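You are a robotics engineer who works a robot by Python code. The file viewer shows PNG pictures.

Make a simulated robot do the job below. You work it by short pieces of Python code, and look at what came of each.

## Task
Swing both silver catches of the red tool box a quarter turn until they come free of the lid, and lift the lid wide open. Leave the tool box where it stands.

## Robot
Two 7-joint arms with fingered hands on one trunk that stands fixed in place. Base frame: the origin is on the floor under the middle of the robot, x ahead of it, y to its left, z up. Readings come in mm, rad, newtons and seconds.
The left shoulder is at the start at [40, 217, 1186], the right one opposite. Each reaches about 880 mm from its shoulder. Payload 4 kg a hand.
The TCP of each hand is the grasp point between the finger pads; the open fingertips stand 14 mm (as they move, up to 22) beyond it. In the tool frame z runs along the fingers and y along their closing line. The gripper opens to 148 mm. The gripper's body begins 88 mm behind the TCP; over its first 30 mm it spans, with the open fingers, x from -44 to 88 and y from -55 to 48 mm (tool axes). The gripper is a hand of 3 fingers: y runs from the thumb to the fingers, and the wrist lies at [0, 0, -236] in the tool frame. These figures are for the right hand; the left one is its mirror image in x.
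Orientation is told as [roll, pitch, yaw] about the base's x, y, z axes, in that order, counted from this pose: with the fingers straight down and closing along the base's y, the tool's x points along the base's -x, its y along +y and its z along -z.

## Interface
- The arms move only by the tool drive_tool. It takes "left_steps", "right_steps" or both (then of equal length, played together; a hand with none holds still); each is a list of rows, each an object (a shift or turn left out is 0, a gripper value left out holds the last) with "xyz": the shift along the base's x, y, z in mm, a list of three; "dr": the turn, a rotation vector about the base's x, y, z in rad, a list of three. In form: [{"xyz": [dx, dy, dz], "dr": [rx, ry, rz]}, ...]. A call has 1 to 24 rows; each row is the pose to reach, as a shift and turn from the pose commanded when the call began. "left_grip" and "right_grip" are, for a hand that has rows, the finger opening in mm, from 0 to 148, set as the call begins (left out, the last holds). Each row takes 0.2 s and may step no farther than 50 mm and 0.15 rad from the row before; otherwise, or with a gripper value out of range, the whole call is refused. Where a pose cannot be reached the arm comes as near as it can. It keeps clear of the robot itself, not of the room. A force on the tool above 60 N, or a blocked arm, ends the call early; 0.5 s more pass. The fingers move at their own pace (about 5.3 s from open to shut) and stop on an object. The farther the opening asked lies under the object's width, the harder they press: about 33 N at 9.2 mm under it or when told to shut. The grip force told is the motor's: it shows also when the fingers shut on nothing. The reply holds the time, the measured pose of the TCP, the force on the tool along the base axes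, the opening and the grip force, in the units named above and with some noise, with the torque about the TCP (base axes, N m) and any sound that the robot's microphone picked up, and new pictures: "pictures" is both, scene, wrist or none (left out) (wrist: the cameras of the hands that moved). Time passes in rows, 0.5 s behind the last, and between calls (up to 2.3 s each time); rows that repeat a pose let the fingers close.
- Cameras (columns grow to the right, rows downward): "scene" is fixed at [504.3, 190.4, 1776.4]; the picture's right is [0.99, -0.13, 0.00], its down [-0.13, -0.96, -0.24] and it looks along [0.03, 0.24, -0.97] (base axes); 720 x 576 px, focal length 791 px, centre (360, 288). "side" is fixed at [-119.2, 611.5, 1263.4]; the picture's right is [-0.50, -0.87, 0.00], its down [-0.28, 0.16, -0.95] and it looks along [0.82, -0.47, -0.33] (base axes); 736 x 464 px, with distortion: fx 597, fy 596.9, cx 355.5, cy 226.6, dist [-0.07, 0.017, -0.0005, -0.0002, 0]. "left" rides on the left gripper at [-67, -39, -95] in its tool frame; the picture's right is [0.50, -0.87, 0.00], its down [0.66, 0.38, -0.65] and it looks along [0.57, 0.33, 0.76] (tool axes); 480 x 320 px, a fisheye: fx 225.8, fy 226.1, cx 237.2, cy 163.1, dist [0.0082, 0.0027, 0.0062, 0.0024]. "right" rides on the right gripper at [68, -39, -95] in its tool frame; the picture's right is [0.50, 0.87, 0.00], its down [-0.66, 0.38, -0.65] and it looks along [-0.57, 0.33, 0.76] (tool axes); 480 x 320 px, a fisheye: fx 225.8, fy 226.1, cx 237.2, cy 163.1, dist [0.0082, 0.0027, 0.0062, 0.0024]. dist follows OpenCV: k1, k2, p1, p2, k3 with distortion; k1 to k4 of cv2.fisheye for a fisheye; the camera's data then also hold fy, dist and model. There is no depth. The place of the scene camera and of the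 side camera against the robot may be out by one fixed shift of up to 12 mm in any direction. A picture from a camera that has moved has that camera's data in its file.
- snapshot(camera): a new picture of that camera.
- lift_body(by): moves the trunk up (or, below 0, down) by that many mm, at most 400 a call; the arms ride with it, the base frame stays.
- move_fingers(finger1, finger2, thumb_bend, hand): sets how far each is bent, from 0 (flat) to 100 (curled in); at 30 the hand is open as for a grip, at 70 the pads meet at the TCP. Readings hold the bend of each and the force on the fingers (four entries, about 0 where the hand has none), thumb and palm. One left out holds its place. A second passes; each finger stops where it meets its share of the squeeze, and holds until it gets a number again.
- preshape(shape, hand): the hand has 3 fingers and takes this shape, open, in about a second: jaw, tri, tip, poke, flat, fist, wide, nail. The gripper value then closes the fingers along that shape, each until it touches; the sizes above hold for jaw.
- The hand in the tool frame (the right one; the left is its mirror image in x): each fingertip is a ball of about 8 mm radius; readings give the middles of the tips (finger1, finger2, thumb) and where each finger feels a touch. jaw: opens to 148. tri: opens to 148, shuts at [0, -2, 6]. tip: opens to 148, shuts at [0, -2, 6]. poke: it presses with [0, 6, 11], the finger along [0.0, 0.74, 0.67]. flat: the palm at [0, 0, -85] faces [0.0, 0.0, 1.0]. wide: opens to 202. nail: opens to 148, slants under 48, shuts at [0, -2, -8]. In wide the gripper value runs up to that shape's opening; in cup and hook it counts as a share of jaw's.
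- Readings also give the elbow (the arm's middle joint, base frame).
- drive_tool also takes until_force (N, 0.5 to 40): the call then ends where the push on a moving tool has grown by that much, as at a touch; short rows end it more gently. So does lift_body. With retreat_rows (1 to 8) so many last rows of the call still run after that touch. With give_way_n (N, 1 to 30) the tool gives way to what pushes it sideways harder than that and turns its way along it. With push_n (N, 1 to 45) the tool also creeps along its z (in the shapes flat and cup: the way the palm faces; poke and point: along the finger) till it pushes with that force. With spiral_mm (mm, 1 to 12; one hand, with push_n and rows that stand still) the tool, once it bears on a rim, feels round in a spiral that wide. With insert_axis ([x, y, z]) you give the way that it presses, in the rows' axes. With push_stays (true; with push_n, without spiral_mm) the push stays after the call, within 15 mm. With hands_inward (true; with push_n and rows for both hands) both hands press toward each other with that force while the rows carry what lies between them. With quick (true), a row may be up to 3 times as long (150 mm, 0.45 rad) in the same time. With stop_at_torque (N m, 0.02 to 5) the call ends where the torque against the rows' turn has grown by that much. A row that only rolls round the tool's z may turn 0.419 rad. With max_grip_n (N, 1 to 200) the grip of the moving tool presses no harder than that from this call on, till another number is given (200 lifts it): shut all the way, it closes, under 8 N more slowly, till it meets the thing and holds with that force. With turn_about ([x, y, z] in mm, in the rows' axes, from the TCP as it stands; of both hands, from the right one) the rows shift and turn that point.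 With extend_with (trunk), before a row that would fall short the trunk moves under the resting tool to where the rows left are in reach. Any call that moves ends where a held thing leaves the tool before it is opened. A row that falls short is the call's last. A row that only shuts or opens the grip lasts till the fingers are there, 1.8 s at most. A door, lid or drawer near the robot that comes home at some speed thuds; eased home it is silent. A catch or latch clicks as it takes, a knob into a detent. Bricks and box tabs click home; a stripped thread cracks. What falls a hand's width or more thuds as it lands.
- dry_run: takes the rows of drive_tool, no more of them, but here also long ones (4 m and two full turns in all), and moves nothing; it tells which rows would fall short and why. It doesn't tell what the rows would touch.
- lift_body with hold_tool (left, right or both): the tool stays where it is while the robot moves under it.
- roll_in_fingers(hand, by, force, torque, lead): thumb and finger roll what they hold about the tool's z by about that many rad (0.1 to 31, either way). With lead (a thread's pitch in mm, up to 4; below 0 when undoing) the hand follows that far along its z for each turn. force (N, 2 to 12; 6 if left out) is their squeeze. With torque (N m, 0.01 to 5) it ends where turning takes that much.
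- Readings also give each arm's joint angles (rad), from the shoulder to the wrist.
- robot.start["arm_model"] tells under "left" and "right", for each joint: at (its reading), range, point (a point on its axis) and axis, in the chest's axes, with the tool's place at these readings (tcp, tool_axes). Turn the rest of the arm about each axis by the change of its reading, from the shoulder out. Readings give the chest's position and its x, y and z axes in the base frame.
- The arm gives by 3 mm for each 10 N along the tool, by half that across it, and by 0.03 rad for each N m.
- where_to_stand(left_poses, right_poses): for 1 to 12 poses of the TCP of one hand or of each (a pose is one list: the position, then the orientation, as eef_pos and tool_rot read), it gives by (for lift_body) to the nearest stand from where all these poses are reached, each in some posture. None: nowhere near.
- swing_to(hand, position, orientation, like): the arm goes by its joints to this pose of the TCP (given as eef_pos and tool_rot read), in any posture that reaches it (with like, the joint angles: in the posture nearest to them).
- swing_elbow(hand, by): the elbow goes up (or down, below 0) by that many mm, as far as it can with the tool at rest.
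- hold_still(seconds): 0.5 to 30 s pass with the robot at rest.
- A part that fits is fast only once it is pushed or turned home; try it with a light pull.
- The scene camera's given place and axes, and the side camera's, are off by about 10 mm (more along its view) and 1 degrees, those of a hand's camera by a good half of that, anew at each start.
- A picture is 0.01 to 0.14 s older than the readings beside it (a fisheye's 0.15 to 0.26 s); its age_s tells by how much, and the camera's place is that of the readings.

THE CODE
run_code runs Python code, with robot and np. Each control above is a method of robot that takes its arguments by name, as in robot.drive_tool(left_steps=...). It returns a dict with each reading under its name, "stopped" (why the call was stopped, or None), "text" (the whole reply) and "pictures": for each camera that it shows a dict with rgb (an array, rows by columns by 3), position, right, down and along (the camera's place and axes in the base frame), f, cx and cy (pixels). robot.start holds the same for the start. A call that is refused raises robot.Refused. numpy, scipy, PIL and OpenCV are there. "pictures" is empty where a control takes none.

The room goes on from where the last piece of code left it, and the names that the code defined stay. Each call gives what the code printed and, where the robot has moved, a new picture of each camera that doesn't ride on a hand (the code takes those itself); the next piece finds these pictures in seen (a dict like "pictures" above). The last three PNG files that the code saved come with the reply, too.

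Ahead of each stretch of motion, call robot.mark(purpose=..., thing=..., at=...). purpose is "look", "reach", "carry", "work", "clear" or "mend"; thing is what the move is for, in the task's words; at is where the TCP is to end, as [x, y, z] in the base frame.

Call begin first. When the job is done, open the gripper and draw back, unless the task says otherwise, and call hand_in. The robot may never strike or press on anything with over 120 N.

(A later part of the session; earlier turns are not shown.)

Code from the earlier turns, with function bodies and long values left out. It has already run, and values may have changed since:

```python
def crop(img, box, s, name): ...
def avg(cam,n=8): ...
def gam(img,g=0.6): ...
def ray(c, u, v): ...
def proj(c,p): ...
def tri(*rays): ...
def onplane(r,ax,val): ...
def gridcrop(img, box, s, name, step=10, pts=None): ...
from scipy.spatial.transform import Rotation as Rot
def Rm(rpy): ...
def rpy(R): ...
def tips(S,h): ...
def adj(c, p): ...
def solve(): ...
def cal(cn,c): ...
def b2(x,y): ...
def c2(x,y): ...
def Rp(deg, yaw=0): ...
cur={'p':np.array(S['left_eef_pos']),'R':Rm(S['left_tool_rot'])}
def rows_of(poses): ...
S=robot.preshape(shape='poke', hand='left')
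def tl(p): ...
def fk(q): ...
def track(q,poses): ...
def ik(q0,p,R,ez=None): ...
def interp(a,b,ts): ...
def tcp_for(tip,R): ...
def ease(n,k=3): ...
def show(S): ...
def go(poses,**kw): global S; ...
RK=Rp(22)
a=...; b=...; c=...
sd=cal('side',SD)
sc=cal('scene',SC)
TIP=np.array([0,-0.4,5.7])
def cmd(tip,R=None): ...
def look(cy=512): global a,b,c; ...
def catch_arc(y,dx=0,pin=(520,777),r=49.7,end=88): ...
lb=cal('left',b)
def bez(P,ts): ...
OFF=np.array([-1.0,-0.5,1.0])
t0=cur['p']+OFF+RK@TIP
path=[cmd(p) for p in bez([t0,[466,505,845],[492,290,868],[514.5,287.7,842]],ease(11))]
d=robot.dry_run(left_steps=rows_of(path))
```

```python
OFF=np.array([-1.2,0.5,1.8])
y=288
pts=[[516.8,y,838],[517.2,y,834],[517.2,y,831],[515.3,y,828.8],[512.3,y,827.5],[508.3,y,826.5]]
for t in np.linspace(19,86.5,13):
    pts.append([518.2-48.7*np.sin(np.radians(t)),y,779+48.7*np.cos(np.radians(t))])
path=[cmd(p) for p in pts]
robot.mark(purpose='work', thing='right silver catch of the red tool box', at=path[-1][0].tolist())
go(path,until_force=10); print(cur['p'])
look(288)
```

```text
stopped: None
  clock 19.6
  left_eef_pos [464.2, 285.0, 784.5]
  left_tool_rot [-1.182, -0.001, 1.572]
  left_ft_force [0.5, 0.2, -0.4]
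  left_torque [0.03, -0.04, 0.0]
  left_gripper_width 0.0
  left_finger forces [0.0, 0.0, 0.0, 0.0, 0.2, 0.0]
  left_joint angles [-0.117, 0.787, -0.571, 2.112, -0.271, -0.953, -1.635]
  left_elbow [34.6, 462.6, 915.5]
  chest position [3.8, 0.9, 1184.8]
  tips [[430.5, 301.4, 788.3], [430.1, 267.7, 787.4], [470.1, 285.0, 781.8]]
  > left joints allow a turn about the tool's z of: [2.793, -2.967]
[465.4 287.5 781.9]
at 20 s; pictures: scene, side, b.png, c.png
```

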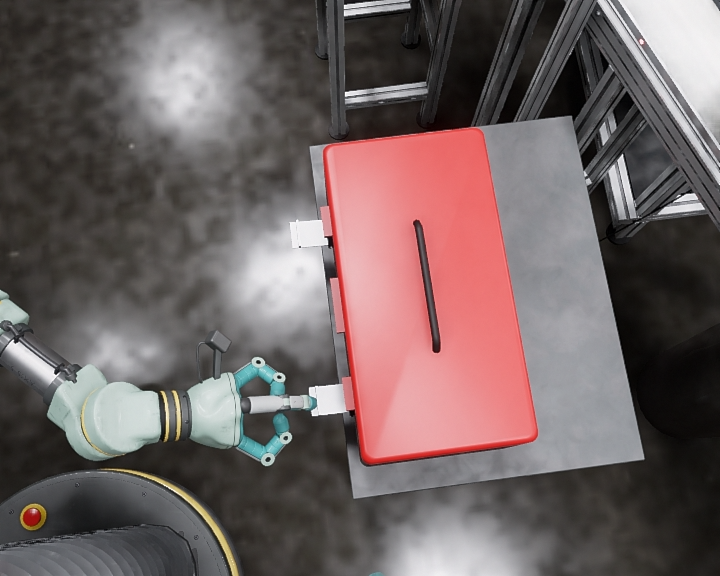

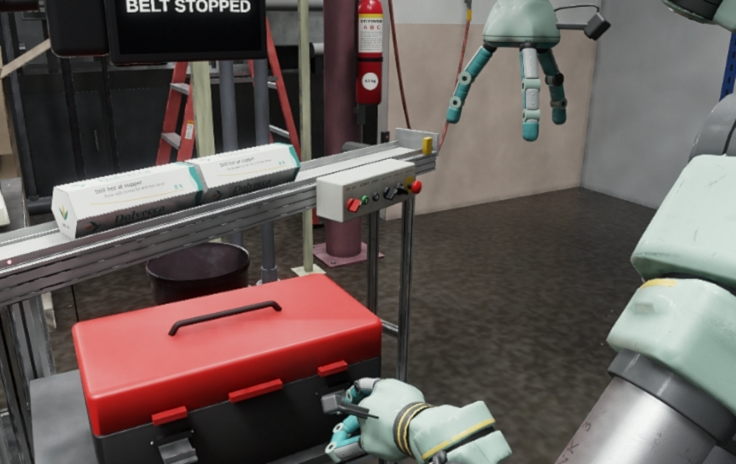

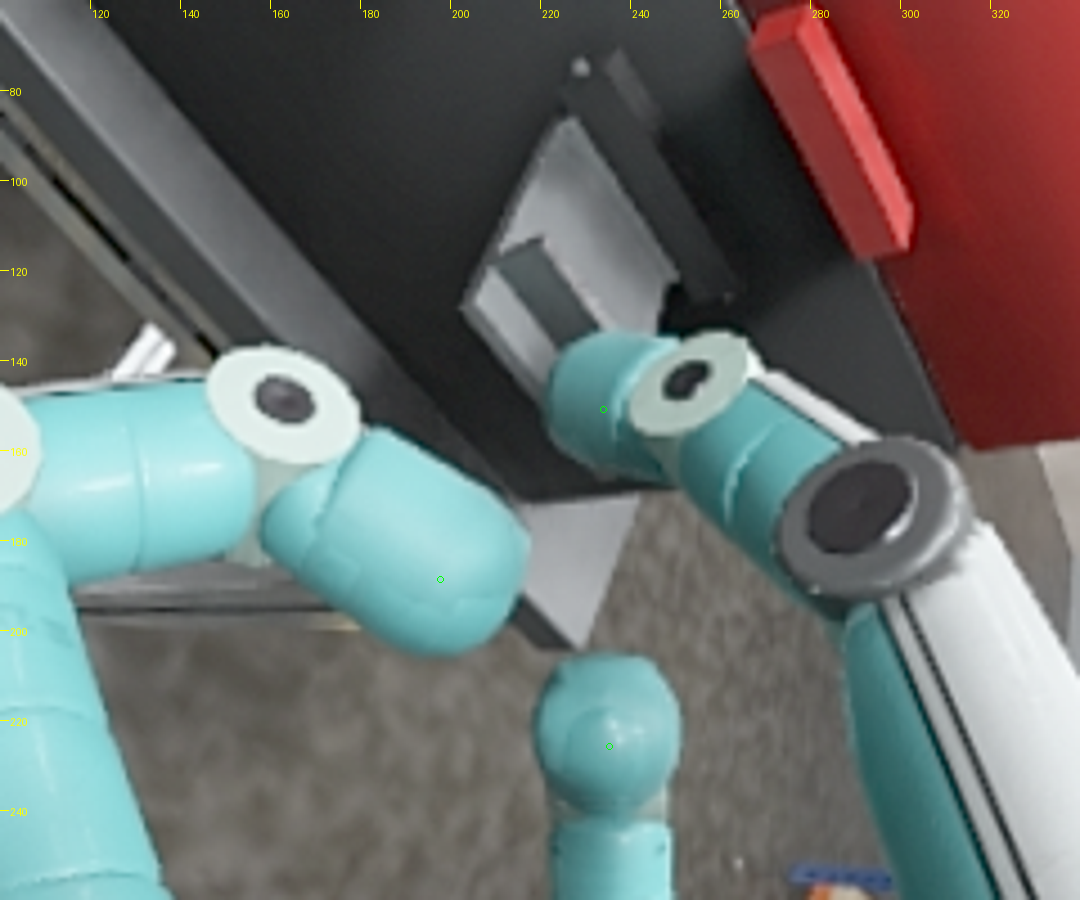

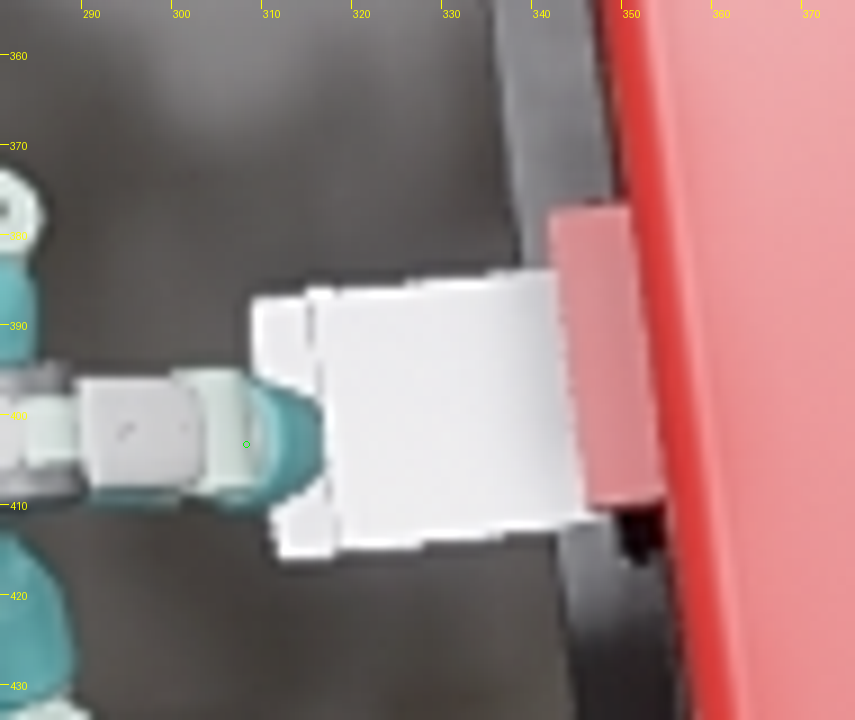

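```python
lb=cal('left',b)
print('R catch tip',tri(ray(lb,203.5,127.5),ray(sc,309,387)))
print('seam',[onplane(ray(lb,*p),0,527) for p in ((263,62),(300,132),(310,153))],'lug bottom',onplane(ray(lb,266.5,70),1,307.5),onplane(ray(lb,277,69),1,307.5))
H=np.array([737,400,802.])
def lidpt(u,v,ph,y=400):
    a=np.radians(ph); dx=527+u-H[0]; dz=802+v-H[2]
    return np.array([H[0]+dx*np.cos(a)+dz*np.sin(a),y,H[2]-dx*np.sin(a)+dz*np.cos(a)])
def Rroll(R,deg): return R@Rot.from_euler('z',deg,degrees=True).as_matrix()
sched=[(0,0),(15,15),(30,30),(45,45),(60,60),(72,70),(80,70),(90,62),(100,52),(105,47),(110,42),(115,38)]
for roll in (0,):
    test=[(np.array([455,330,830.]),Rroll(Rp(10),roll/2)),(np.array([470,400,810.]),Rroll(Rp(0),roll))]
    for ph,pi in sched: test.append((lidpt(-15,8,ph),Rroll(Rp(pi),roll)))
    print(robot.dry_run(left_steps=rows_of(test))['text'])
    q=np.array(S['left_joint angles']); prev=(cur['p'],cur['R'])
    for t in test:
        for p,R in interp(prev,t,[.33,.66,1]): q,e=ik(q,p,R)
        prev=t; print(p,np.round(q,2).tolist(),round(e,3),fk(q)[2][3])
```

```text
R catch tip (array([472.5, 306.1, 771.9]), [np.float64(0.8089929241863508), np.float64(0.8089929241864168)])
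seam [array([527. , 310.1, 799.7]), array([527. , 243.7, 800.1]), array([527. , 218.1, 800.3])] lug bottom [516.7 307.5 803.6] [512.3 307.5 812.1]
every row is in reach
left fingertips at the last pose, as now bent (base frame): [[806.0, 415.0, 1017.0], [806.0, 382.0, 1017.0], [843.0, 399.0, 1000.0]]
[455. 330. 830.] [-0.29, 0.82, -0.37, 2.09, -0.68, -0.71, -1.41] 0.0 [ -8.  474.8 931.8]
[470. 400. 810.] [-0.29, 0.82, -0.32, 1.75, -1.48, -0.6, -0.61] 0.0 [ -5.4 475.3 931.8]
[512. 400. 810.] [-0.15, 0.79, -0.36, 1.67, -1.47, -0.54, -0.65] 0.0 [ 28.4 466.8 919.8]
[521.7 400.  868. ] [0.05, 1.15, -0.62, 1.99, -0.38, -0.74, -1.26] 0.0 [  72.4  541.5 1022.8]
[546.1 400.  921.4] [0.49, 1.28, -0.82, 2.08, 0.5, -0.91, -1.72] 0.0 [ 117.   558.7 1085.5]
[583.6 400.  966.8] [0.91, 1.17, -0.88, 1.92, 1.22, -1.29, -2.05] 0.0 [ 179.1  542.8 1100.6]
[ 631.4  400.  1000.9] [1.23, 0.95, -0.96, 1.53, 1.63, -1.7, -2.16] 0.0 [ 264.5  497.4 1124.4]
[ 675.1  400.  1018.5] [1.42, 0.72, -1.0, 1.05, 1.76, -1.91, -2.3] 0.0 [ 330.1  436.1 1157.2]
[ 705.8  400.  1025. ] [1.48, 0.6, -1.0, 0.79, 1.69, -1.86, -2.46] 0.0 [ 355.4  400.  1174.1]
[ 745.  400. 1027.] [1.48, 0.56, -0.98, 0.7, 1.56, -1.62, -2.6] 0.0 [ 362.4  387.5 1172.8]
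[ 783.9  400.  1022.2] [1.44, 0.54, -0.97, 0.67, 1.43, -1.34, -2.73] 0.0 [ 364.3  382.4 1159.9]
[ 803.   400.  1017.3] [1.42, 0.53, -0.97, 0.63, 1.37, -1.18, -2.8] 0.0 [ 366.4  376.9 1152.5]
[ 821.5  400.  1010.7] [1.4, 0.5, -0.96, 0.56, 1.33, -1.02, -2.9] 0.0 [ 369.9  368.  1145.3]
[ 839.3  400.  1002.5] [1.45, 0.49, -1.31, 0.47, 1.57, -0.77, -2.98] 0.01 [ 374.1  360.5 1153.9]
at 20 s; pictures: scene, side
```

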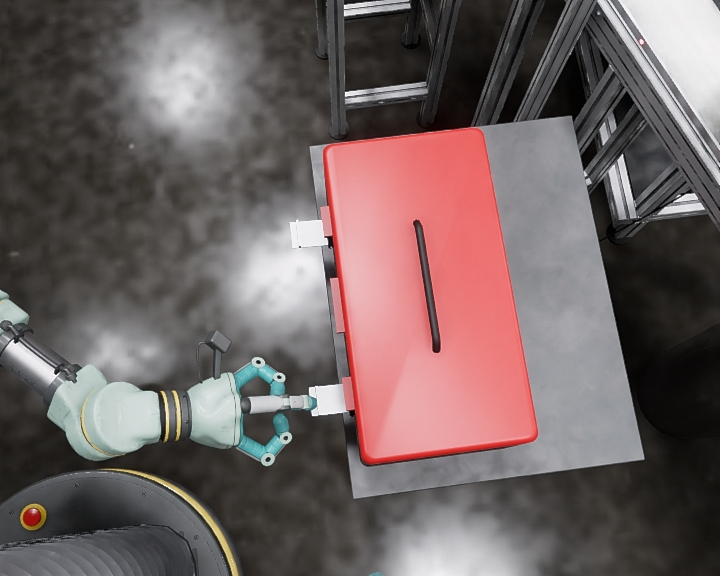

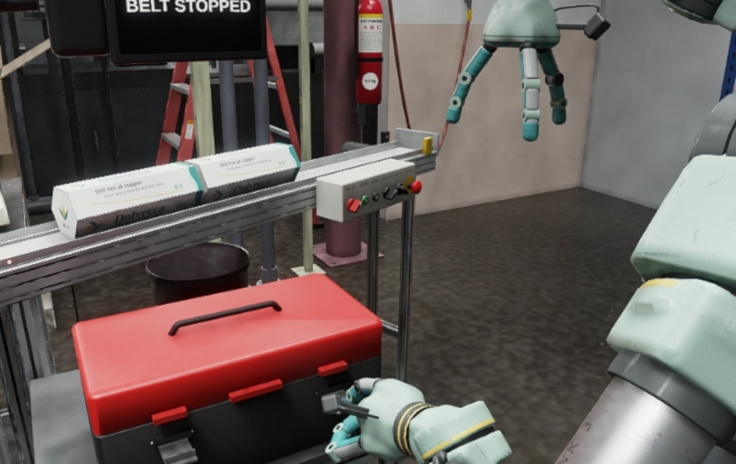

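```python
OFF=np.array([-1.0,-0.5,1.5])
goalp=np.array([484,400,806.])-OFF
ts=ease(10)
ps=bez([cur['p'],cur['p']+[-14,3,42],[455,395,815],goalp],ts)
path=[(p,Rp(22*(1-t))) for p,t in zip(ps,ts)]
d=robot.dry_run(left_steps=rows_of(path)); print(d['text'])
if d['text'].startswith('every'):
    robot.mark(purpose='reach', thing='lid of the red tool box', at=goalp.tolist())
    go(path,left_grip=30); print(cur['p'],S['left_shape'],S['left_bend'],S['left_fingertips']); look(400)
```

```text
every row is in reach
left fingertips at the last pose, as now bent (base frame): [[451.0, 415.0, 796.0], [451.0, 382.0, 796.0], [490.0, 399.0, 806.0]]
stopped: None
  clock 22.2
  left_eef_pos [484.0, 399.6, 806.5]
  left_tool_rot [-1.567, 0.0, 1.573]
  left_ft_force [0.0, -0.3, -0.4]
  left_torque [-0.02, 0.01, -0.02]
  left_gripper_width 0.0
  left_finger forces [0.0, 0.0, 0.1, 0.0, 0.1, 0.0]
  left_joint angles [-0.291, 0.679, -0.159, 1.74, -1.665, -0.398, -0.644]
  left_elbow [-14.3, 441.6, 901.1]
  chest position [3.8, 3.7, 1184.3]
  tips [[451.3, 415.9, 797.3], [451.3, 382.2, 796.4], [490.5, 399.6, 806.2]]
  > left joints allow a turn about the tool's z of: [3.142, -3.665]
[485.  400.5 804.5] poke [78.0, 78.0, 90.0] [[-16.4, 9.3, -32.6], [17.3, 10.2, -32.7], [0.0, 0.3, 6.5]]
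at 22 s; pictures: scene, side, b.png, c.png
```

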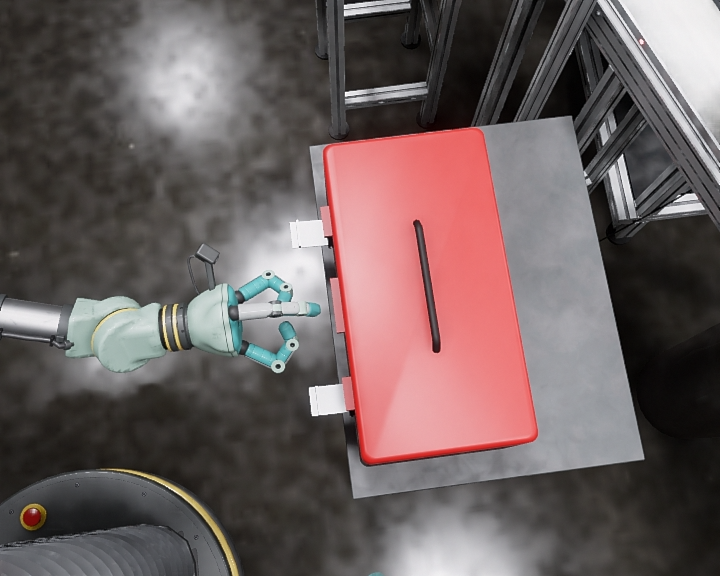

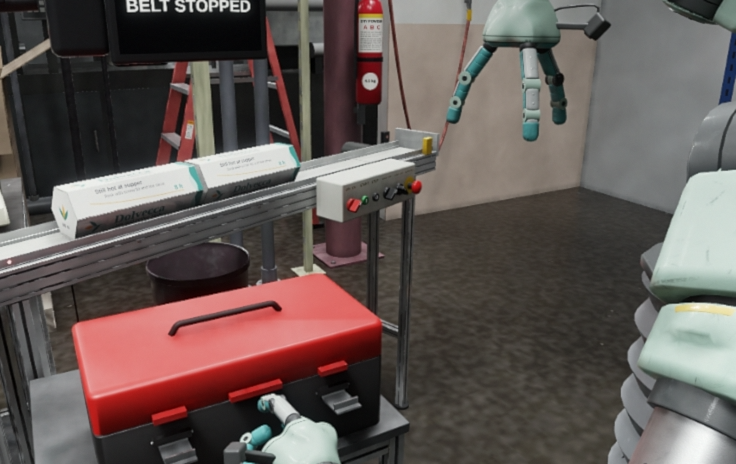

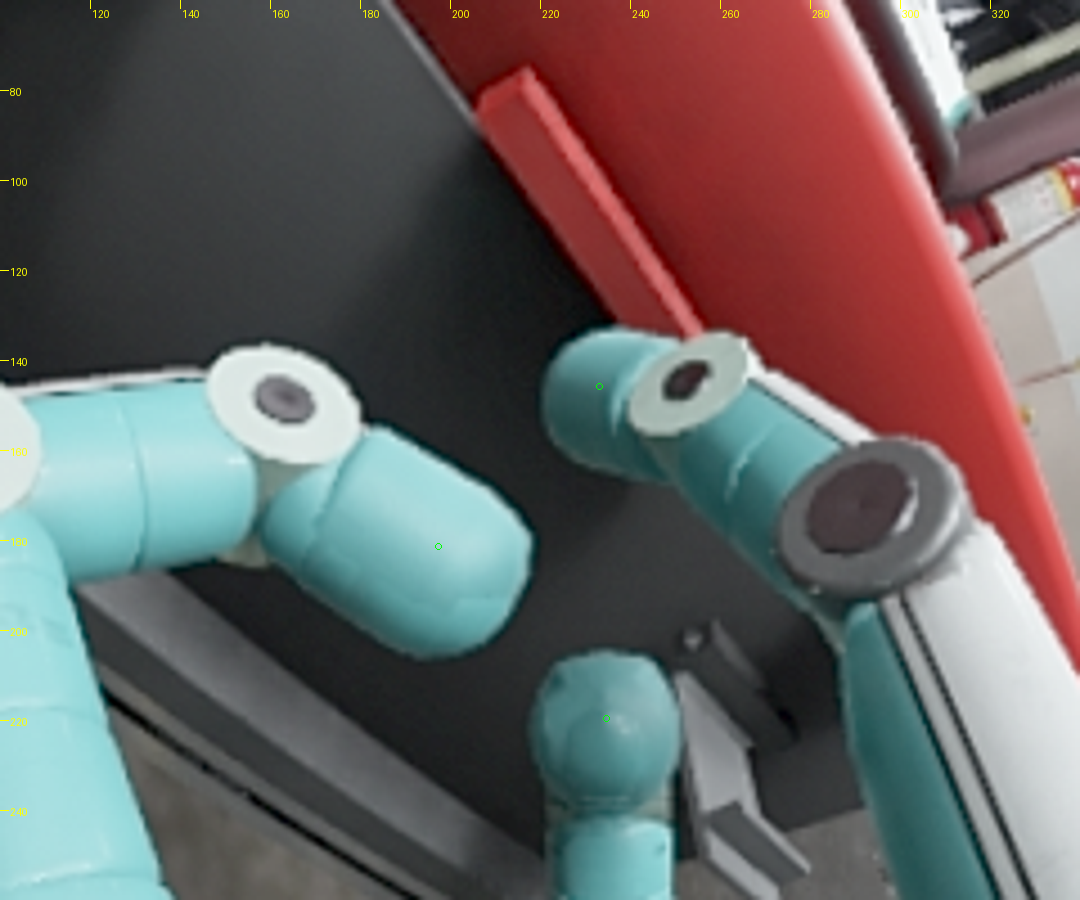

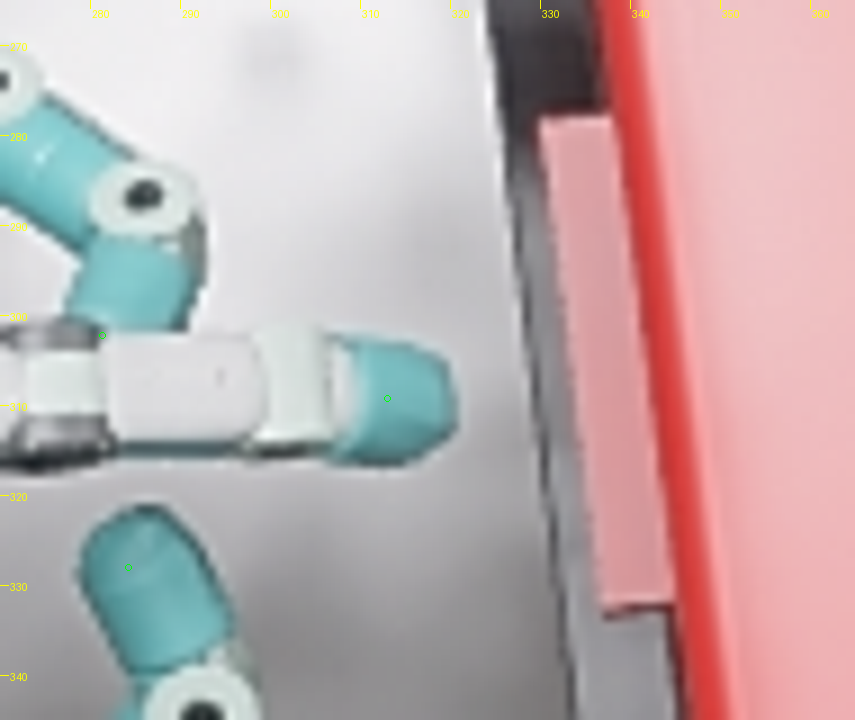

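```python
S=robot.move_fingers(finger1=62,finger2=62,thumb_bend=62,hand='left'); show(S)
print(S['left_shape'],S['left_bend'],S['left_fingertips']); look(400)
```

```text
stopped: None
  clock 23.7
  left_eef_pos [483.8, 399.7, 806.6]
  left_tool_rot [-1.567, 0.0, 1.573]
  left_ft_force [0.1, 0.2, 0.8]
  left_torque [-0.02, 0.01, -0.02]
  left_gripper_width 13.8
  left_finger forces [0.0, 0.0, 0.0, 0.1, 0.0, 0.0]
  left_joint angles [-0.293, 0.681, -0.159, 1.742, -1.665, -0.4, -0.644]
  left_elbow [-14.6, 443.3, 900.7]
  chest position [3.9, 3.7, 1184.3]
  tips [[474.2, 407.7, 802.8], [474.5, 391.6, 801.6], [488.0, 400.4, 825.5]]
  > left_mean force: [0.12, -0.12, 0.06]
fingers [74.0, 74.0, 37.0] [[-8.0, 3.8, -9.6], [8.1, 5.0, -9.3], [-0.7, -18.9, 4.1]]
at 24 s; pictures: scene, side, b.png, c.png
```

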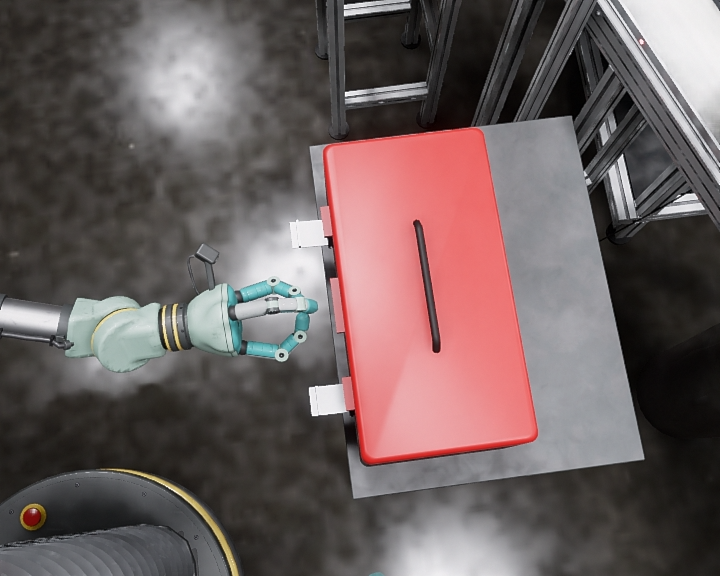

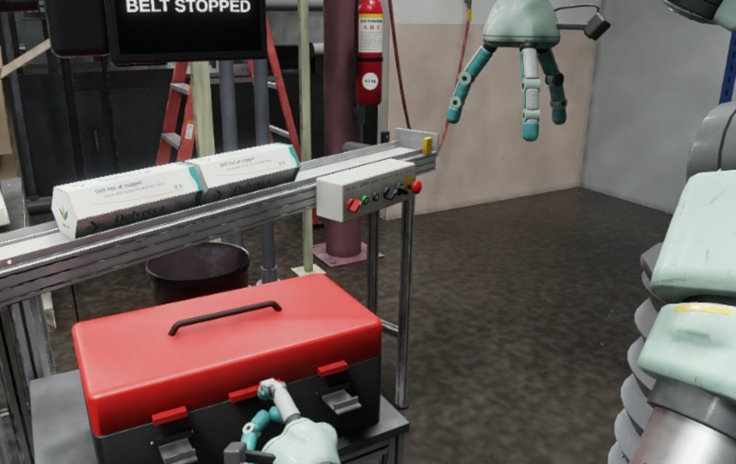

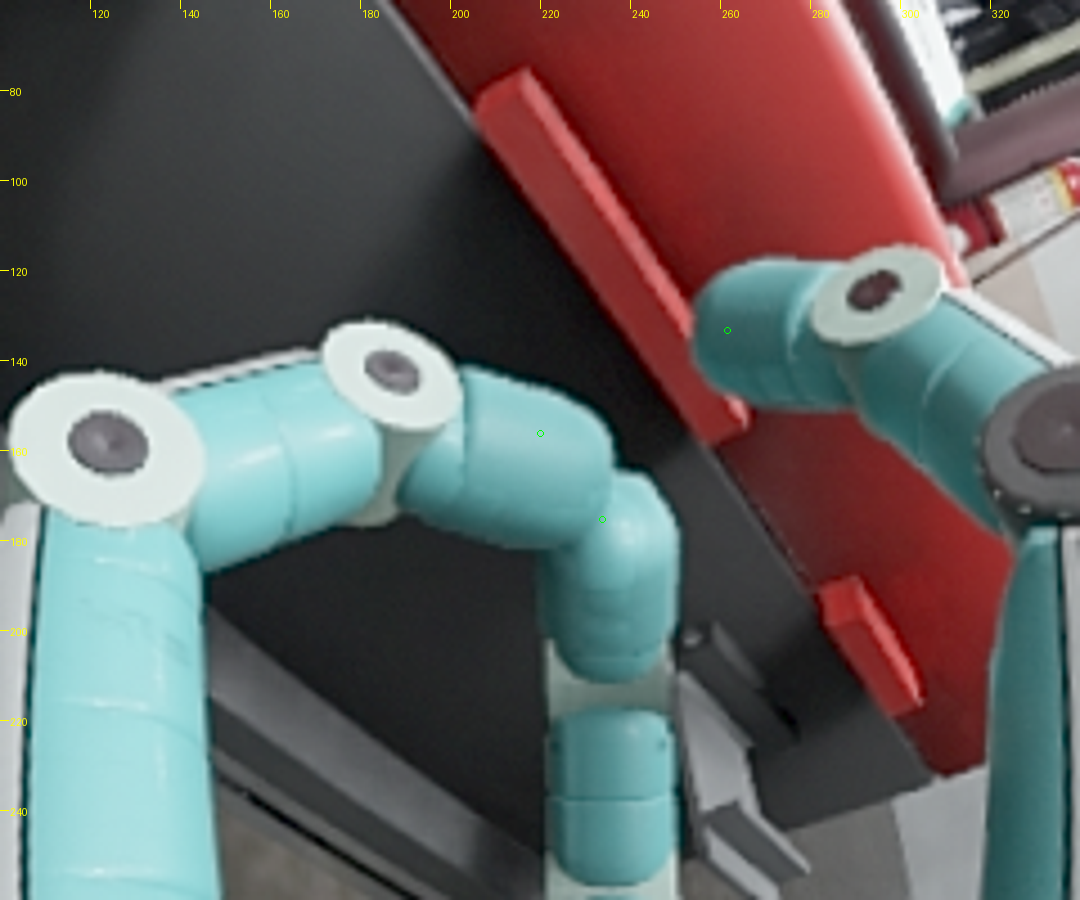

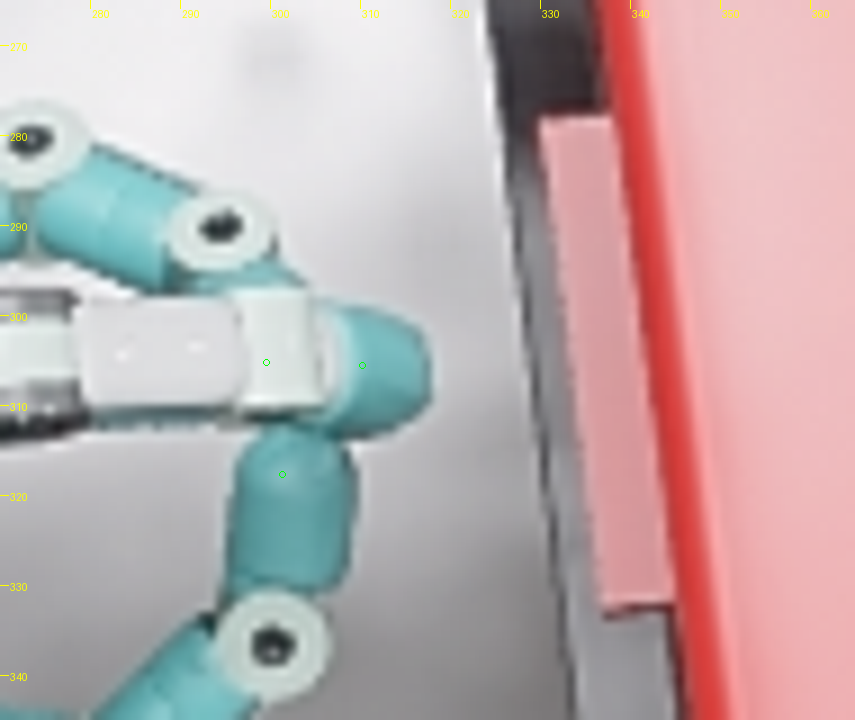

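```python
r=robot.snapshot(camera='left'); print(r['text'])
d=robot.dry_run(left_steps=[{'xyz':[0,0,0]}]); print(d['text'])
look(400)
```

```text
taken
every row is in reach
left fingertips at the last pose, as now bent (base frame): [[474.0, 407.0, 802.0], [475.0, 391.0, 801.0], [488.0, 399.0, 826.0]]
at 24 s; pictures: scene, side, b.png, c.png
```

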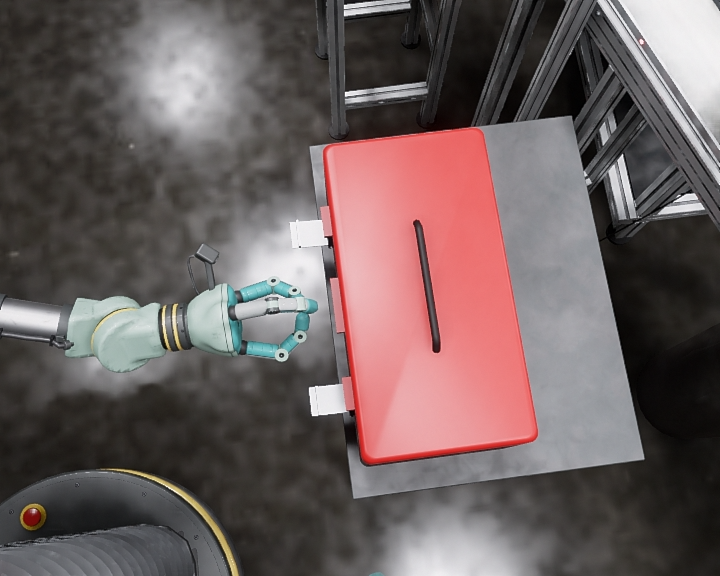

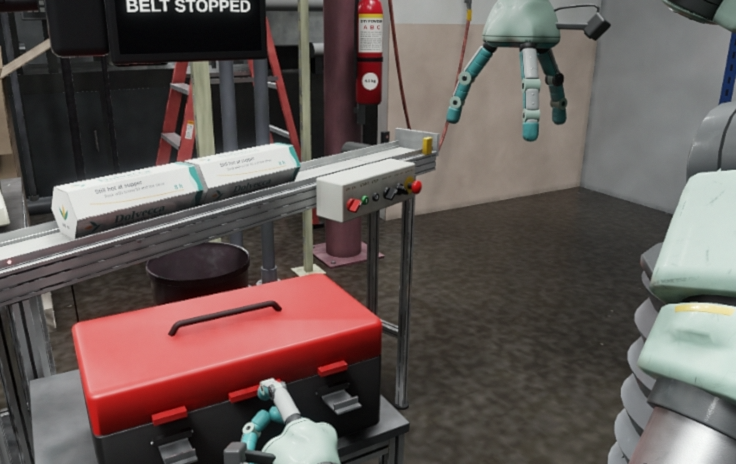

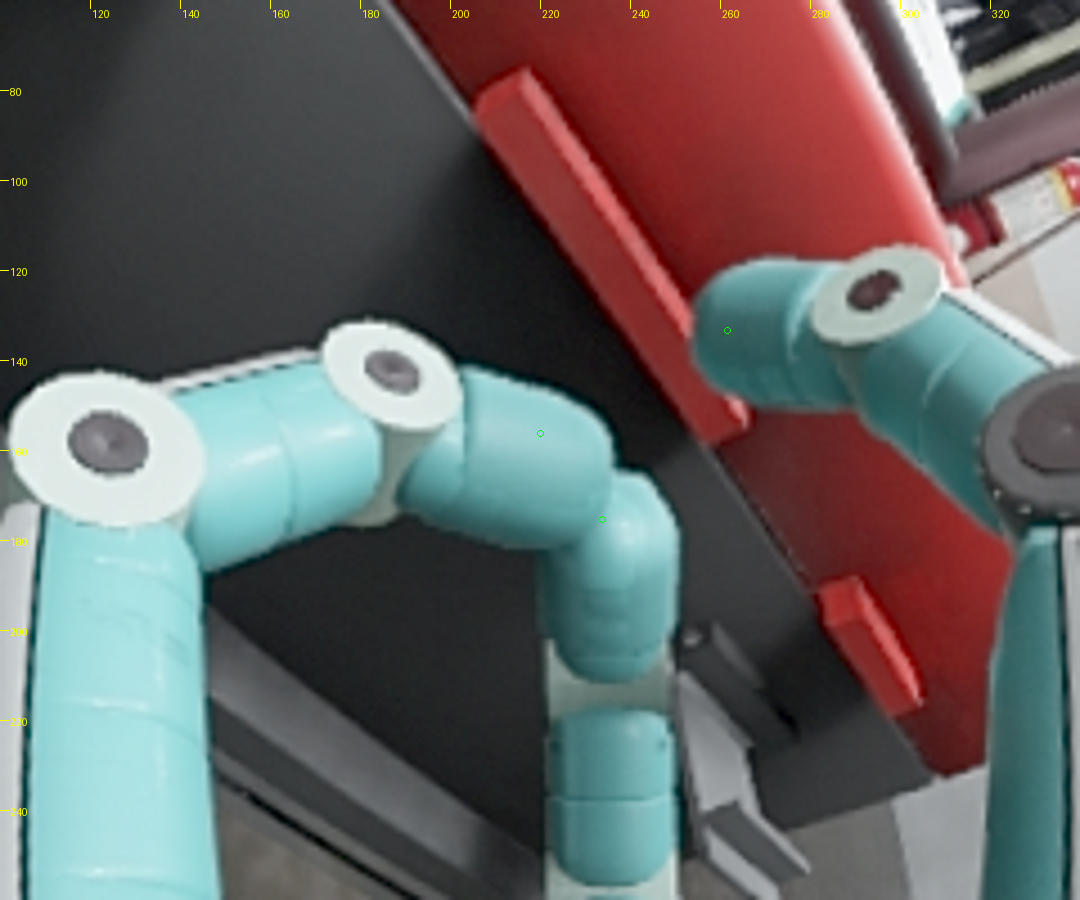

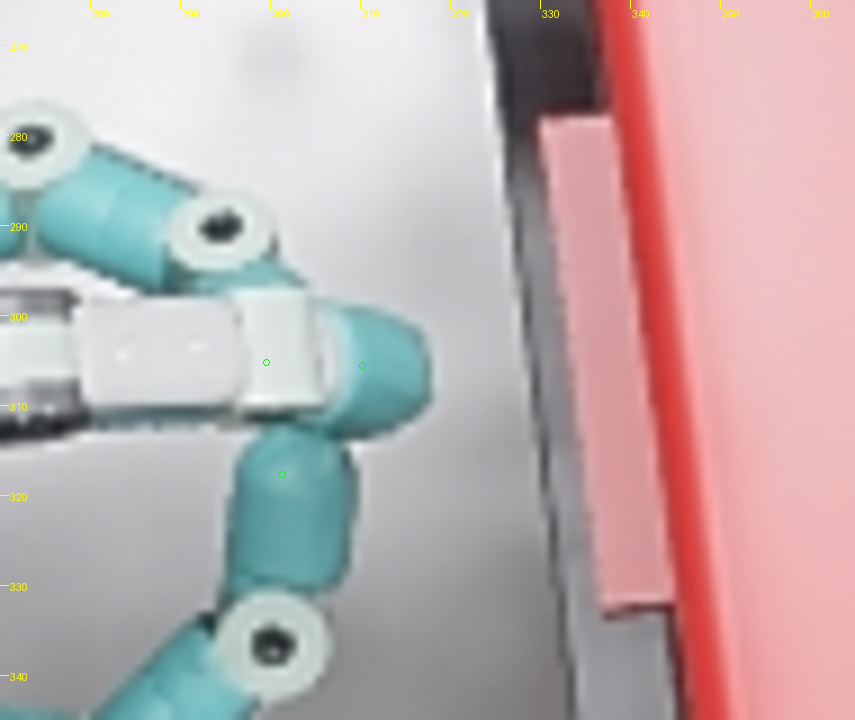

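```python
robot.mark(purpose='reach', thing='lid of the red tool box', at=[500,400,803])
S=robot.preshape(shape='jaw',hand='left'); show(S); print(S['left_shape'],S['left_bend'],S['left_fingertips'])
w=S['left_gripper_width']
n=int(np.clip(np.ceil(((w-30)/28-0.3)/0.2),6,24))
OFF=np.array([-1.0,-0.8,2.0])
goalp=np.array([500,400,802.3])-OFF
if S['left_shape']=='jaw' and w>100:
    go(interp((cur['p'],cur['R']),(goalp,Rp(0)),ease(n)),left_grip=30,max_grip_n=8); print(cur['p'],S['left_shape'],S['left_bend'],S['left_fingertips'])
look(400)
```

```text
stopped: None
  clock 24.6
  left_eef_pos [483.8, 399.7, 806.6]
  left_tool_rot [-1.567, 0.0, 1.573]
  left_ft_force [-0.4, -0.2, -0.8]
  left_torque [-0.01, -0.02, 0.02]
  left_gripper_width 138.7
  left_finger forces [0.1, 0.0, 0.0, 0.0, 0.0, 0.0]
  left_joint angles [-0.293, 0.681, -0.159, 1.742, -1.665, -0.4, -0.644]
  left_elbow [-14.6, 443.3, 900.7]
  chest position [3.9, 3.7, 1184.3]
  tips [[491.3, 469.9, 766.7], [489.6, 329.6, 765.8], [490.5, 400.0, 887.6]]
jaw [31.0, 31.0, 33.0] [[-70.2, 39.9, 7.8], [70.1, 40.8, 5.8], [-0.3, -81.0, 6.4]]
stopped: None
  clock 30.8
  left_eef_pos [499.1, 399.9, 802.5]
  left_tool_rot [-1.568, -0.001, 1.573]
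  left_ft_force [0.2, -0.2, -0.2]
  left_torque [-0.02, -0.03, 0.01]
  left_gripper_width 30.1
  left_finger forces [0.1, 0.1, 0.0, 0.0, 0.1, 0.1]
  left_joint angles [-0.241, 0.677, -0.183, 1.696, -1.676, -0.391, -0.632]
  left_elbow [0.9, 441.0, 897.5]
  chest position [4.0, 3.7, 1184.3]
  tips [[505.2, 418.7, 791.1], [505.3, 379.7, 790.6], [505.4, 399.7, 825.6]]
  > left joints allow a turn about the tool's z of: [3.142, -3.491]
[501.  400.8 800.3] jaw [62.0, 62.0, 62.0] [[-18.8, 11.4, 6.2], [20.2, 11.9, 6.2], [0.2, -23.1, 6.2]]
at 31 s; pictures: scene, side, b.png, c.png
```

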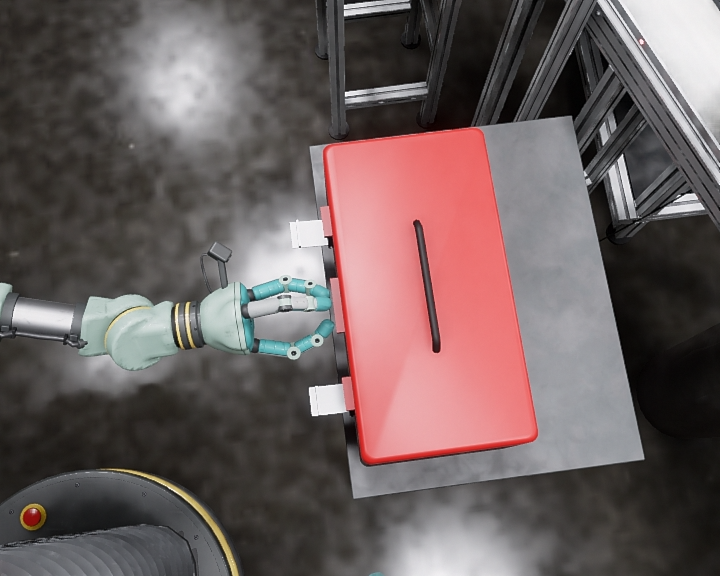

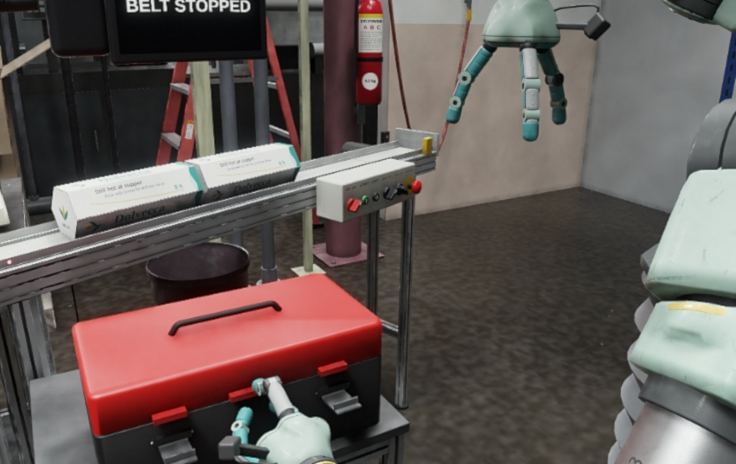

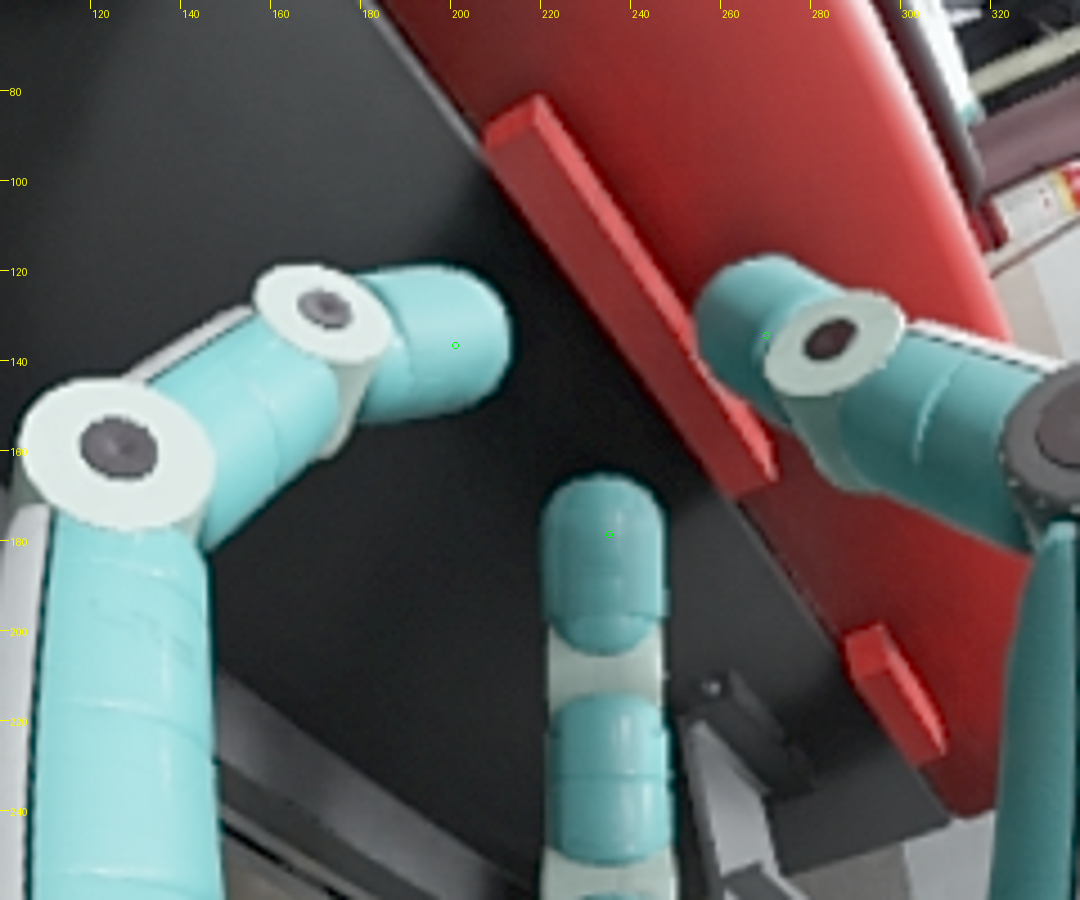

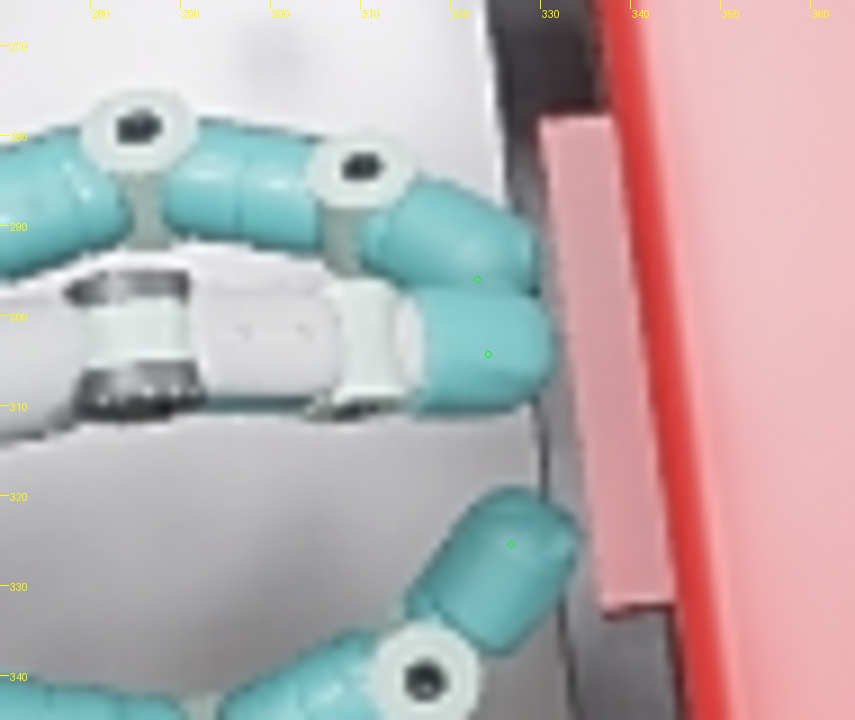

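```python
lb=cal('left',b)
print([onplane(ray(lb,*p),0,516.8) for p in ((218,85),(208,93.5),(272.5,166),(263,170.5))],[onplane(ray(lb,*p),0,527) for p in ((185,64),(205,91),(280,193))])
goalp=cur['p']+[11.5,0,0.6]
robot.mark(purpose='reach', thing='lid of the red tool box', at=[511,400,803])
go(interp((cur['p'],cur['R']),(goalp,Rp(0)),[.3,.6,.85,1]),left_grip=24,until_force=4); print(cur['p'],S['left_bend'],S['left_fingertips'])
look(400)
```

```text
[array([516.8, 436.6, 813.4]), array([516.8, 435.2, 805.8]), array([516.8, 367.1, 813.6]), array([516.8, 366.7, 805.9])] [array([527. , 455.2, 801.9]), array([527. , 434.5, 801.9]), array([527. , 325.9, 803.7])]
stopped: None
  clock 32.1
  left_eef_pos [509.4, 399.7, 802.5]
  left_tool_rot [-1.567, 0.0, 1.573]
  left_ft_force [-0.3, -0.1, -0.7]
  left_torque [-0.03, -0.03, -0.01]
  left_gripper_width 22.0
  left_finger forces [0.0, 0.1, 0.0, 0.1, 0.0, 0.0]
  left_joint angles [-0.204, 0.668, -0.192, 1.674, -1.672, -0.375, -0.646]
  left_elbow [9.1, 436.9, 894.4]
  chest position [4.0, 3.7, 1184.3]
  tips [[515.6, 416.2, 792.6], [515.2, 383.2, 792.4], [515.4, 399.4, 822.5]]
  > left joints allow a turn about the tool's z of: [3.142, -3.665]
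[512.5 400.8 800.9] [63.0, 63.0, 64.0] [[-16.5, 9.9, 6.3], [16.5, 10.1, 5.8], [0.3, -20.0, 5.9]]
at 32 s; pictures: scene, side, b.png, c.png
```

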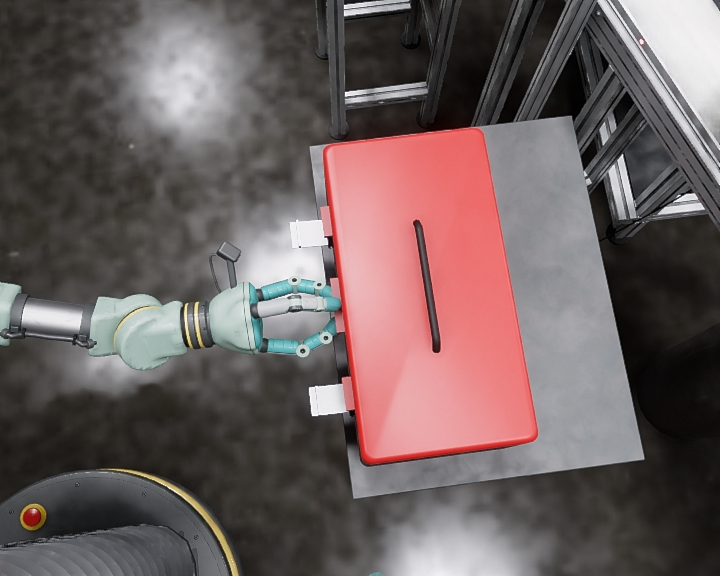

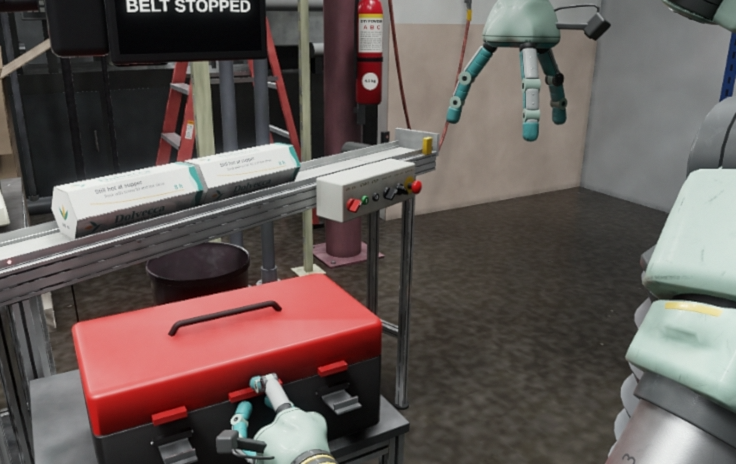

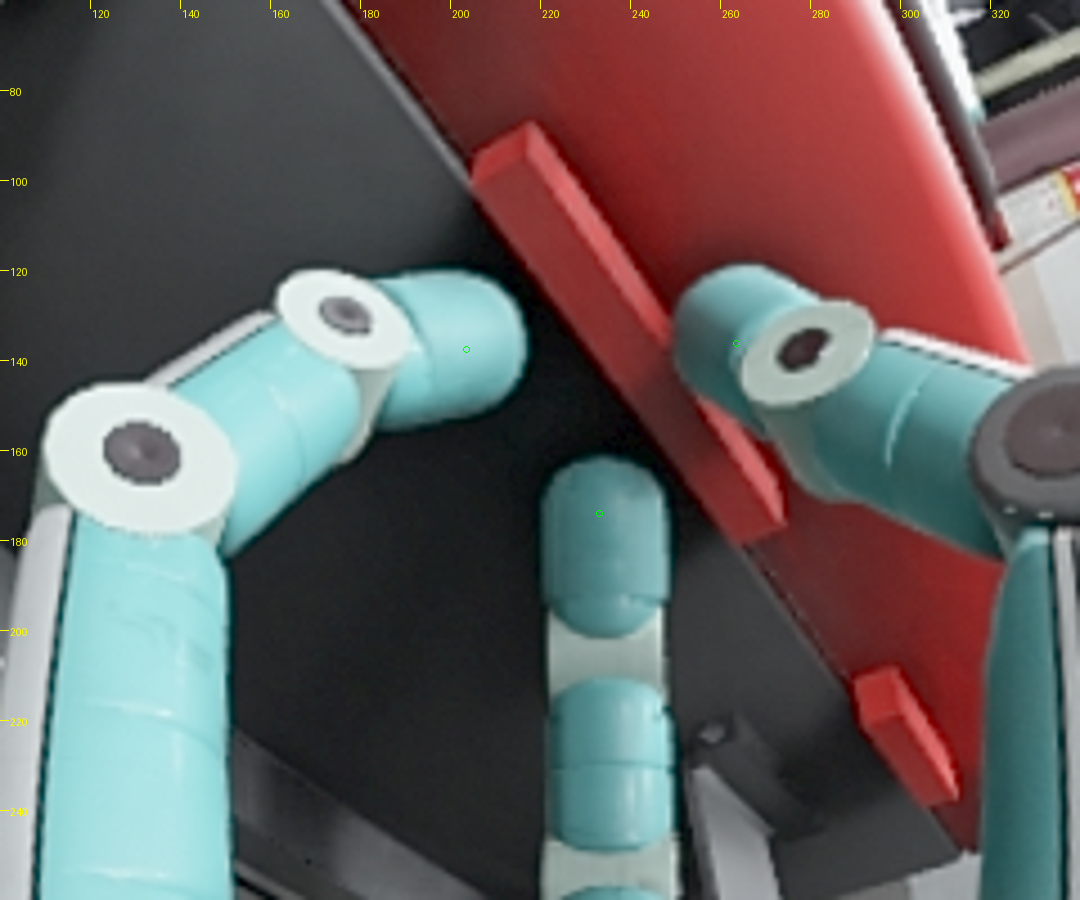

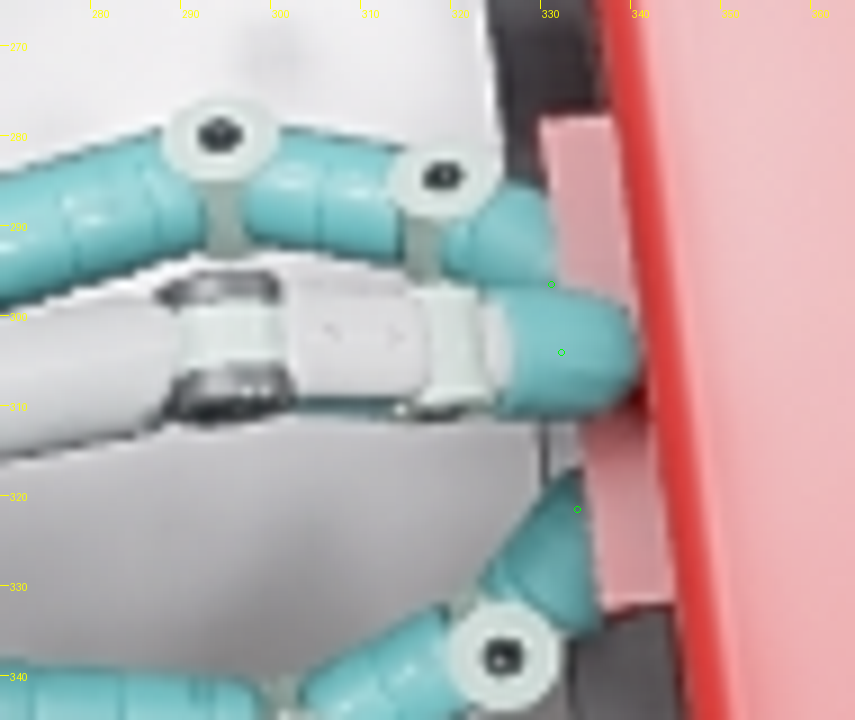

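```python
LB0=b
H=np.array([736.5,400,802.])
pact=np.array([510.3,400,802.5]); OFF=pact-cur['p']; print(OFF)
def Ry(d): return Rot.from_euler('y',d,degrees=True).as_matrix()
def arc(ph,inw=0): return (H+Ry(ph)@(pact+[inw,0,0]-H)-OFF,Rp(ph))
phs=np.r_[1,2.5,np.linspace(4.5,36,14)]
path=[arc(p,min(1,p/8)) for p in phs]
d=robot.dry_run(left_steps=rows_of(path)); print(d['text'])
robot.mark(purpose='work', thing='lid of the red tool box', at=(path[-1][0]+OFF).tolist())
go(path,until_force=15); print(cur['p'],S['left_bend'],S['left_fingertips'])
def look2():
    global a,b,c
    a=avg('side',3); b=avg('left',3); c=avg('scene',3)
    gridcrop(gam(b['rgb']), (100,60,340,260), 4.5, 'b.png',20,proj(cal('left',b),tips(S,'left')))
    u,v=proj(sc,S['left_eef_pos']).astype(int)
    gridcrop(gam(c['rgb'],.8), (u-50,v-50,u+60,v+50), 8, 'c.png',10,proj(cal('scene',c),tips(S,'left')))
look2()
```

```text
[-2.2 -0.8  1.6]
every row is in reach
left fingertips at the last pose, as now bent (base frame): [[554.0, 416.0, 923.0], [554.0, 382.0, 923.0], [572.0, 399.0, 947.0]]
stopped: None
  clock 38.5
  left_eef_pos [554.1, 399.3, 934.3]
  left_tool_rot [-0.942, 0.002, 1.569]
  left_ft_force [-4.3, -1.3, 0.4]
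  left_torque [0.0, -0.08, -0.01]
  left_gripper_width 26.7
  left_finger forces [1.1, 1.0, 0.0, 0.0, 2.9, 0.0]
  left_joint angles [0.543, 1.244, -0.716, 2.086, 0.819, -1.068, -1.895]
  left_elbow [131.4, 558.8, 1079.6]
  chest position [2.8, 3.4, 1184.6]
  tips [[552.7, 416.6, 923.1], [552.8, 382.8, 922.8], [570.0, 398.8, 947.0]]
  > left_touch: [[-16.9, 3.0, 5.7], [17.8, 3.2, 4.9], [-1.1, -21.9, 13.6]]
  > left joints allow a turn about the tool's z of: [1.222, -6.283]
[556.8 400.8 933.2] [64.0, 64.0, 63.0] [[-17.3, 9.9, 5.4], [16.5, 10.1, 5.8], [0.5, -19.6, 5.4]]
at 39 s; pictures: scene, side, b.png, c.png
```

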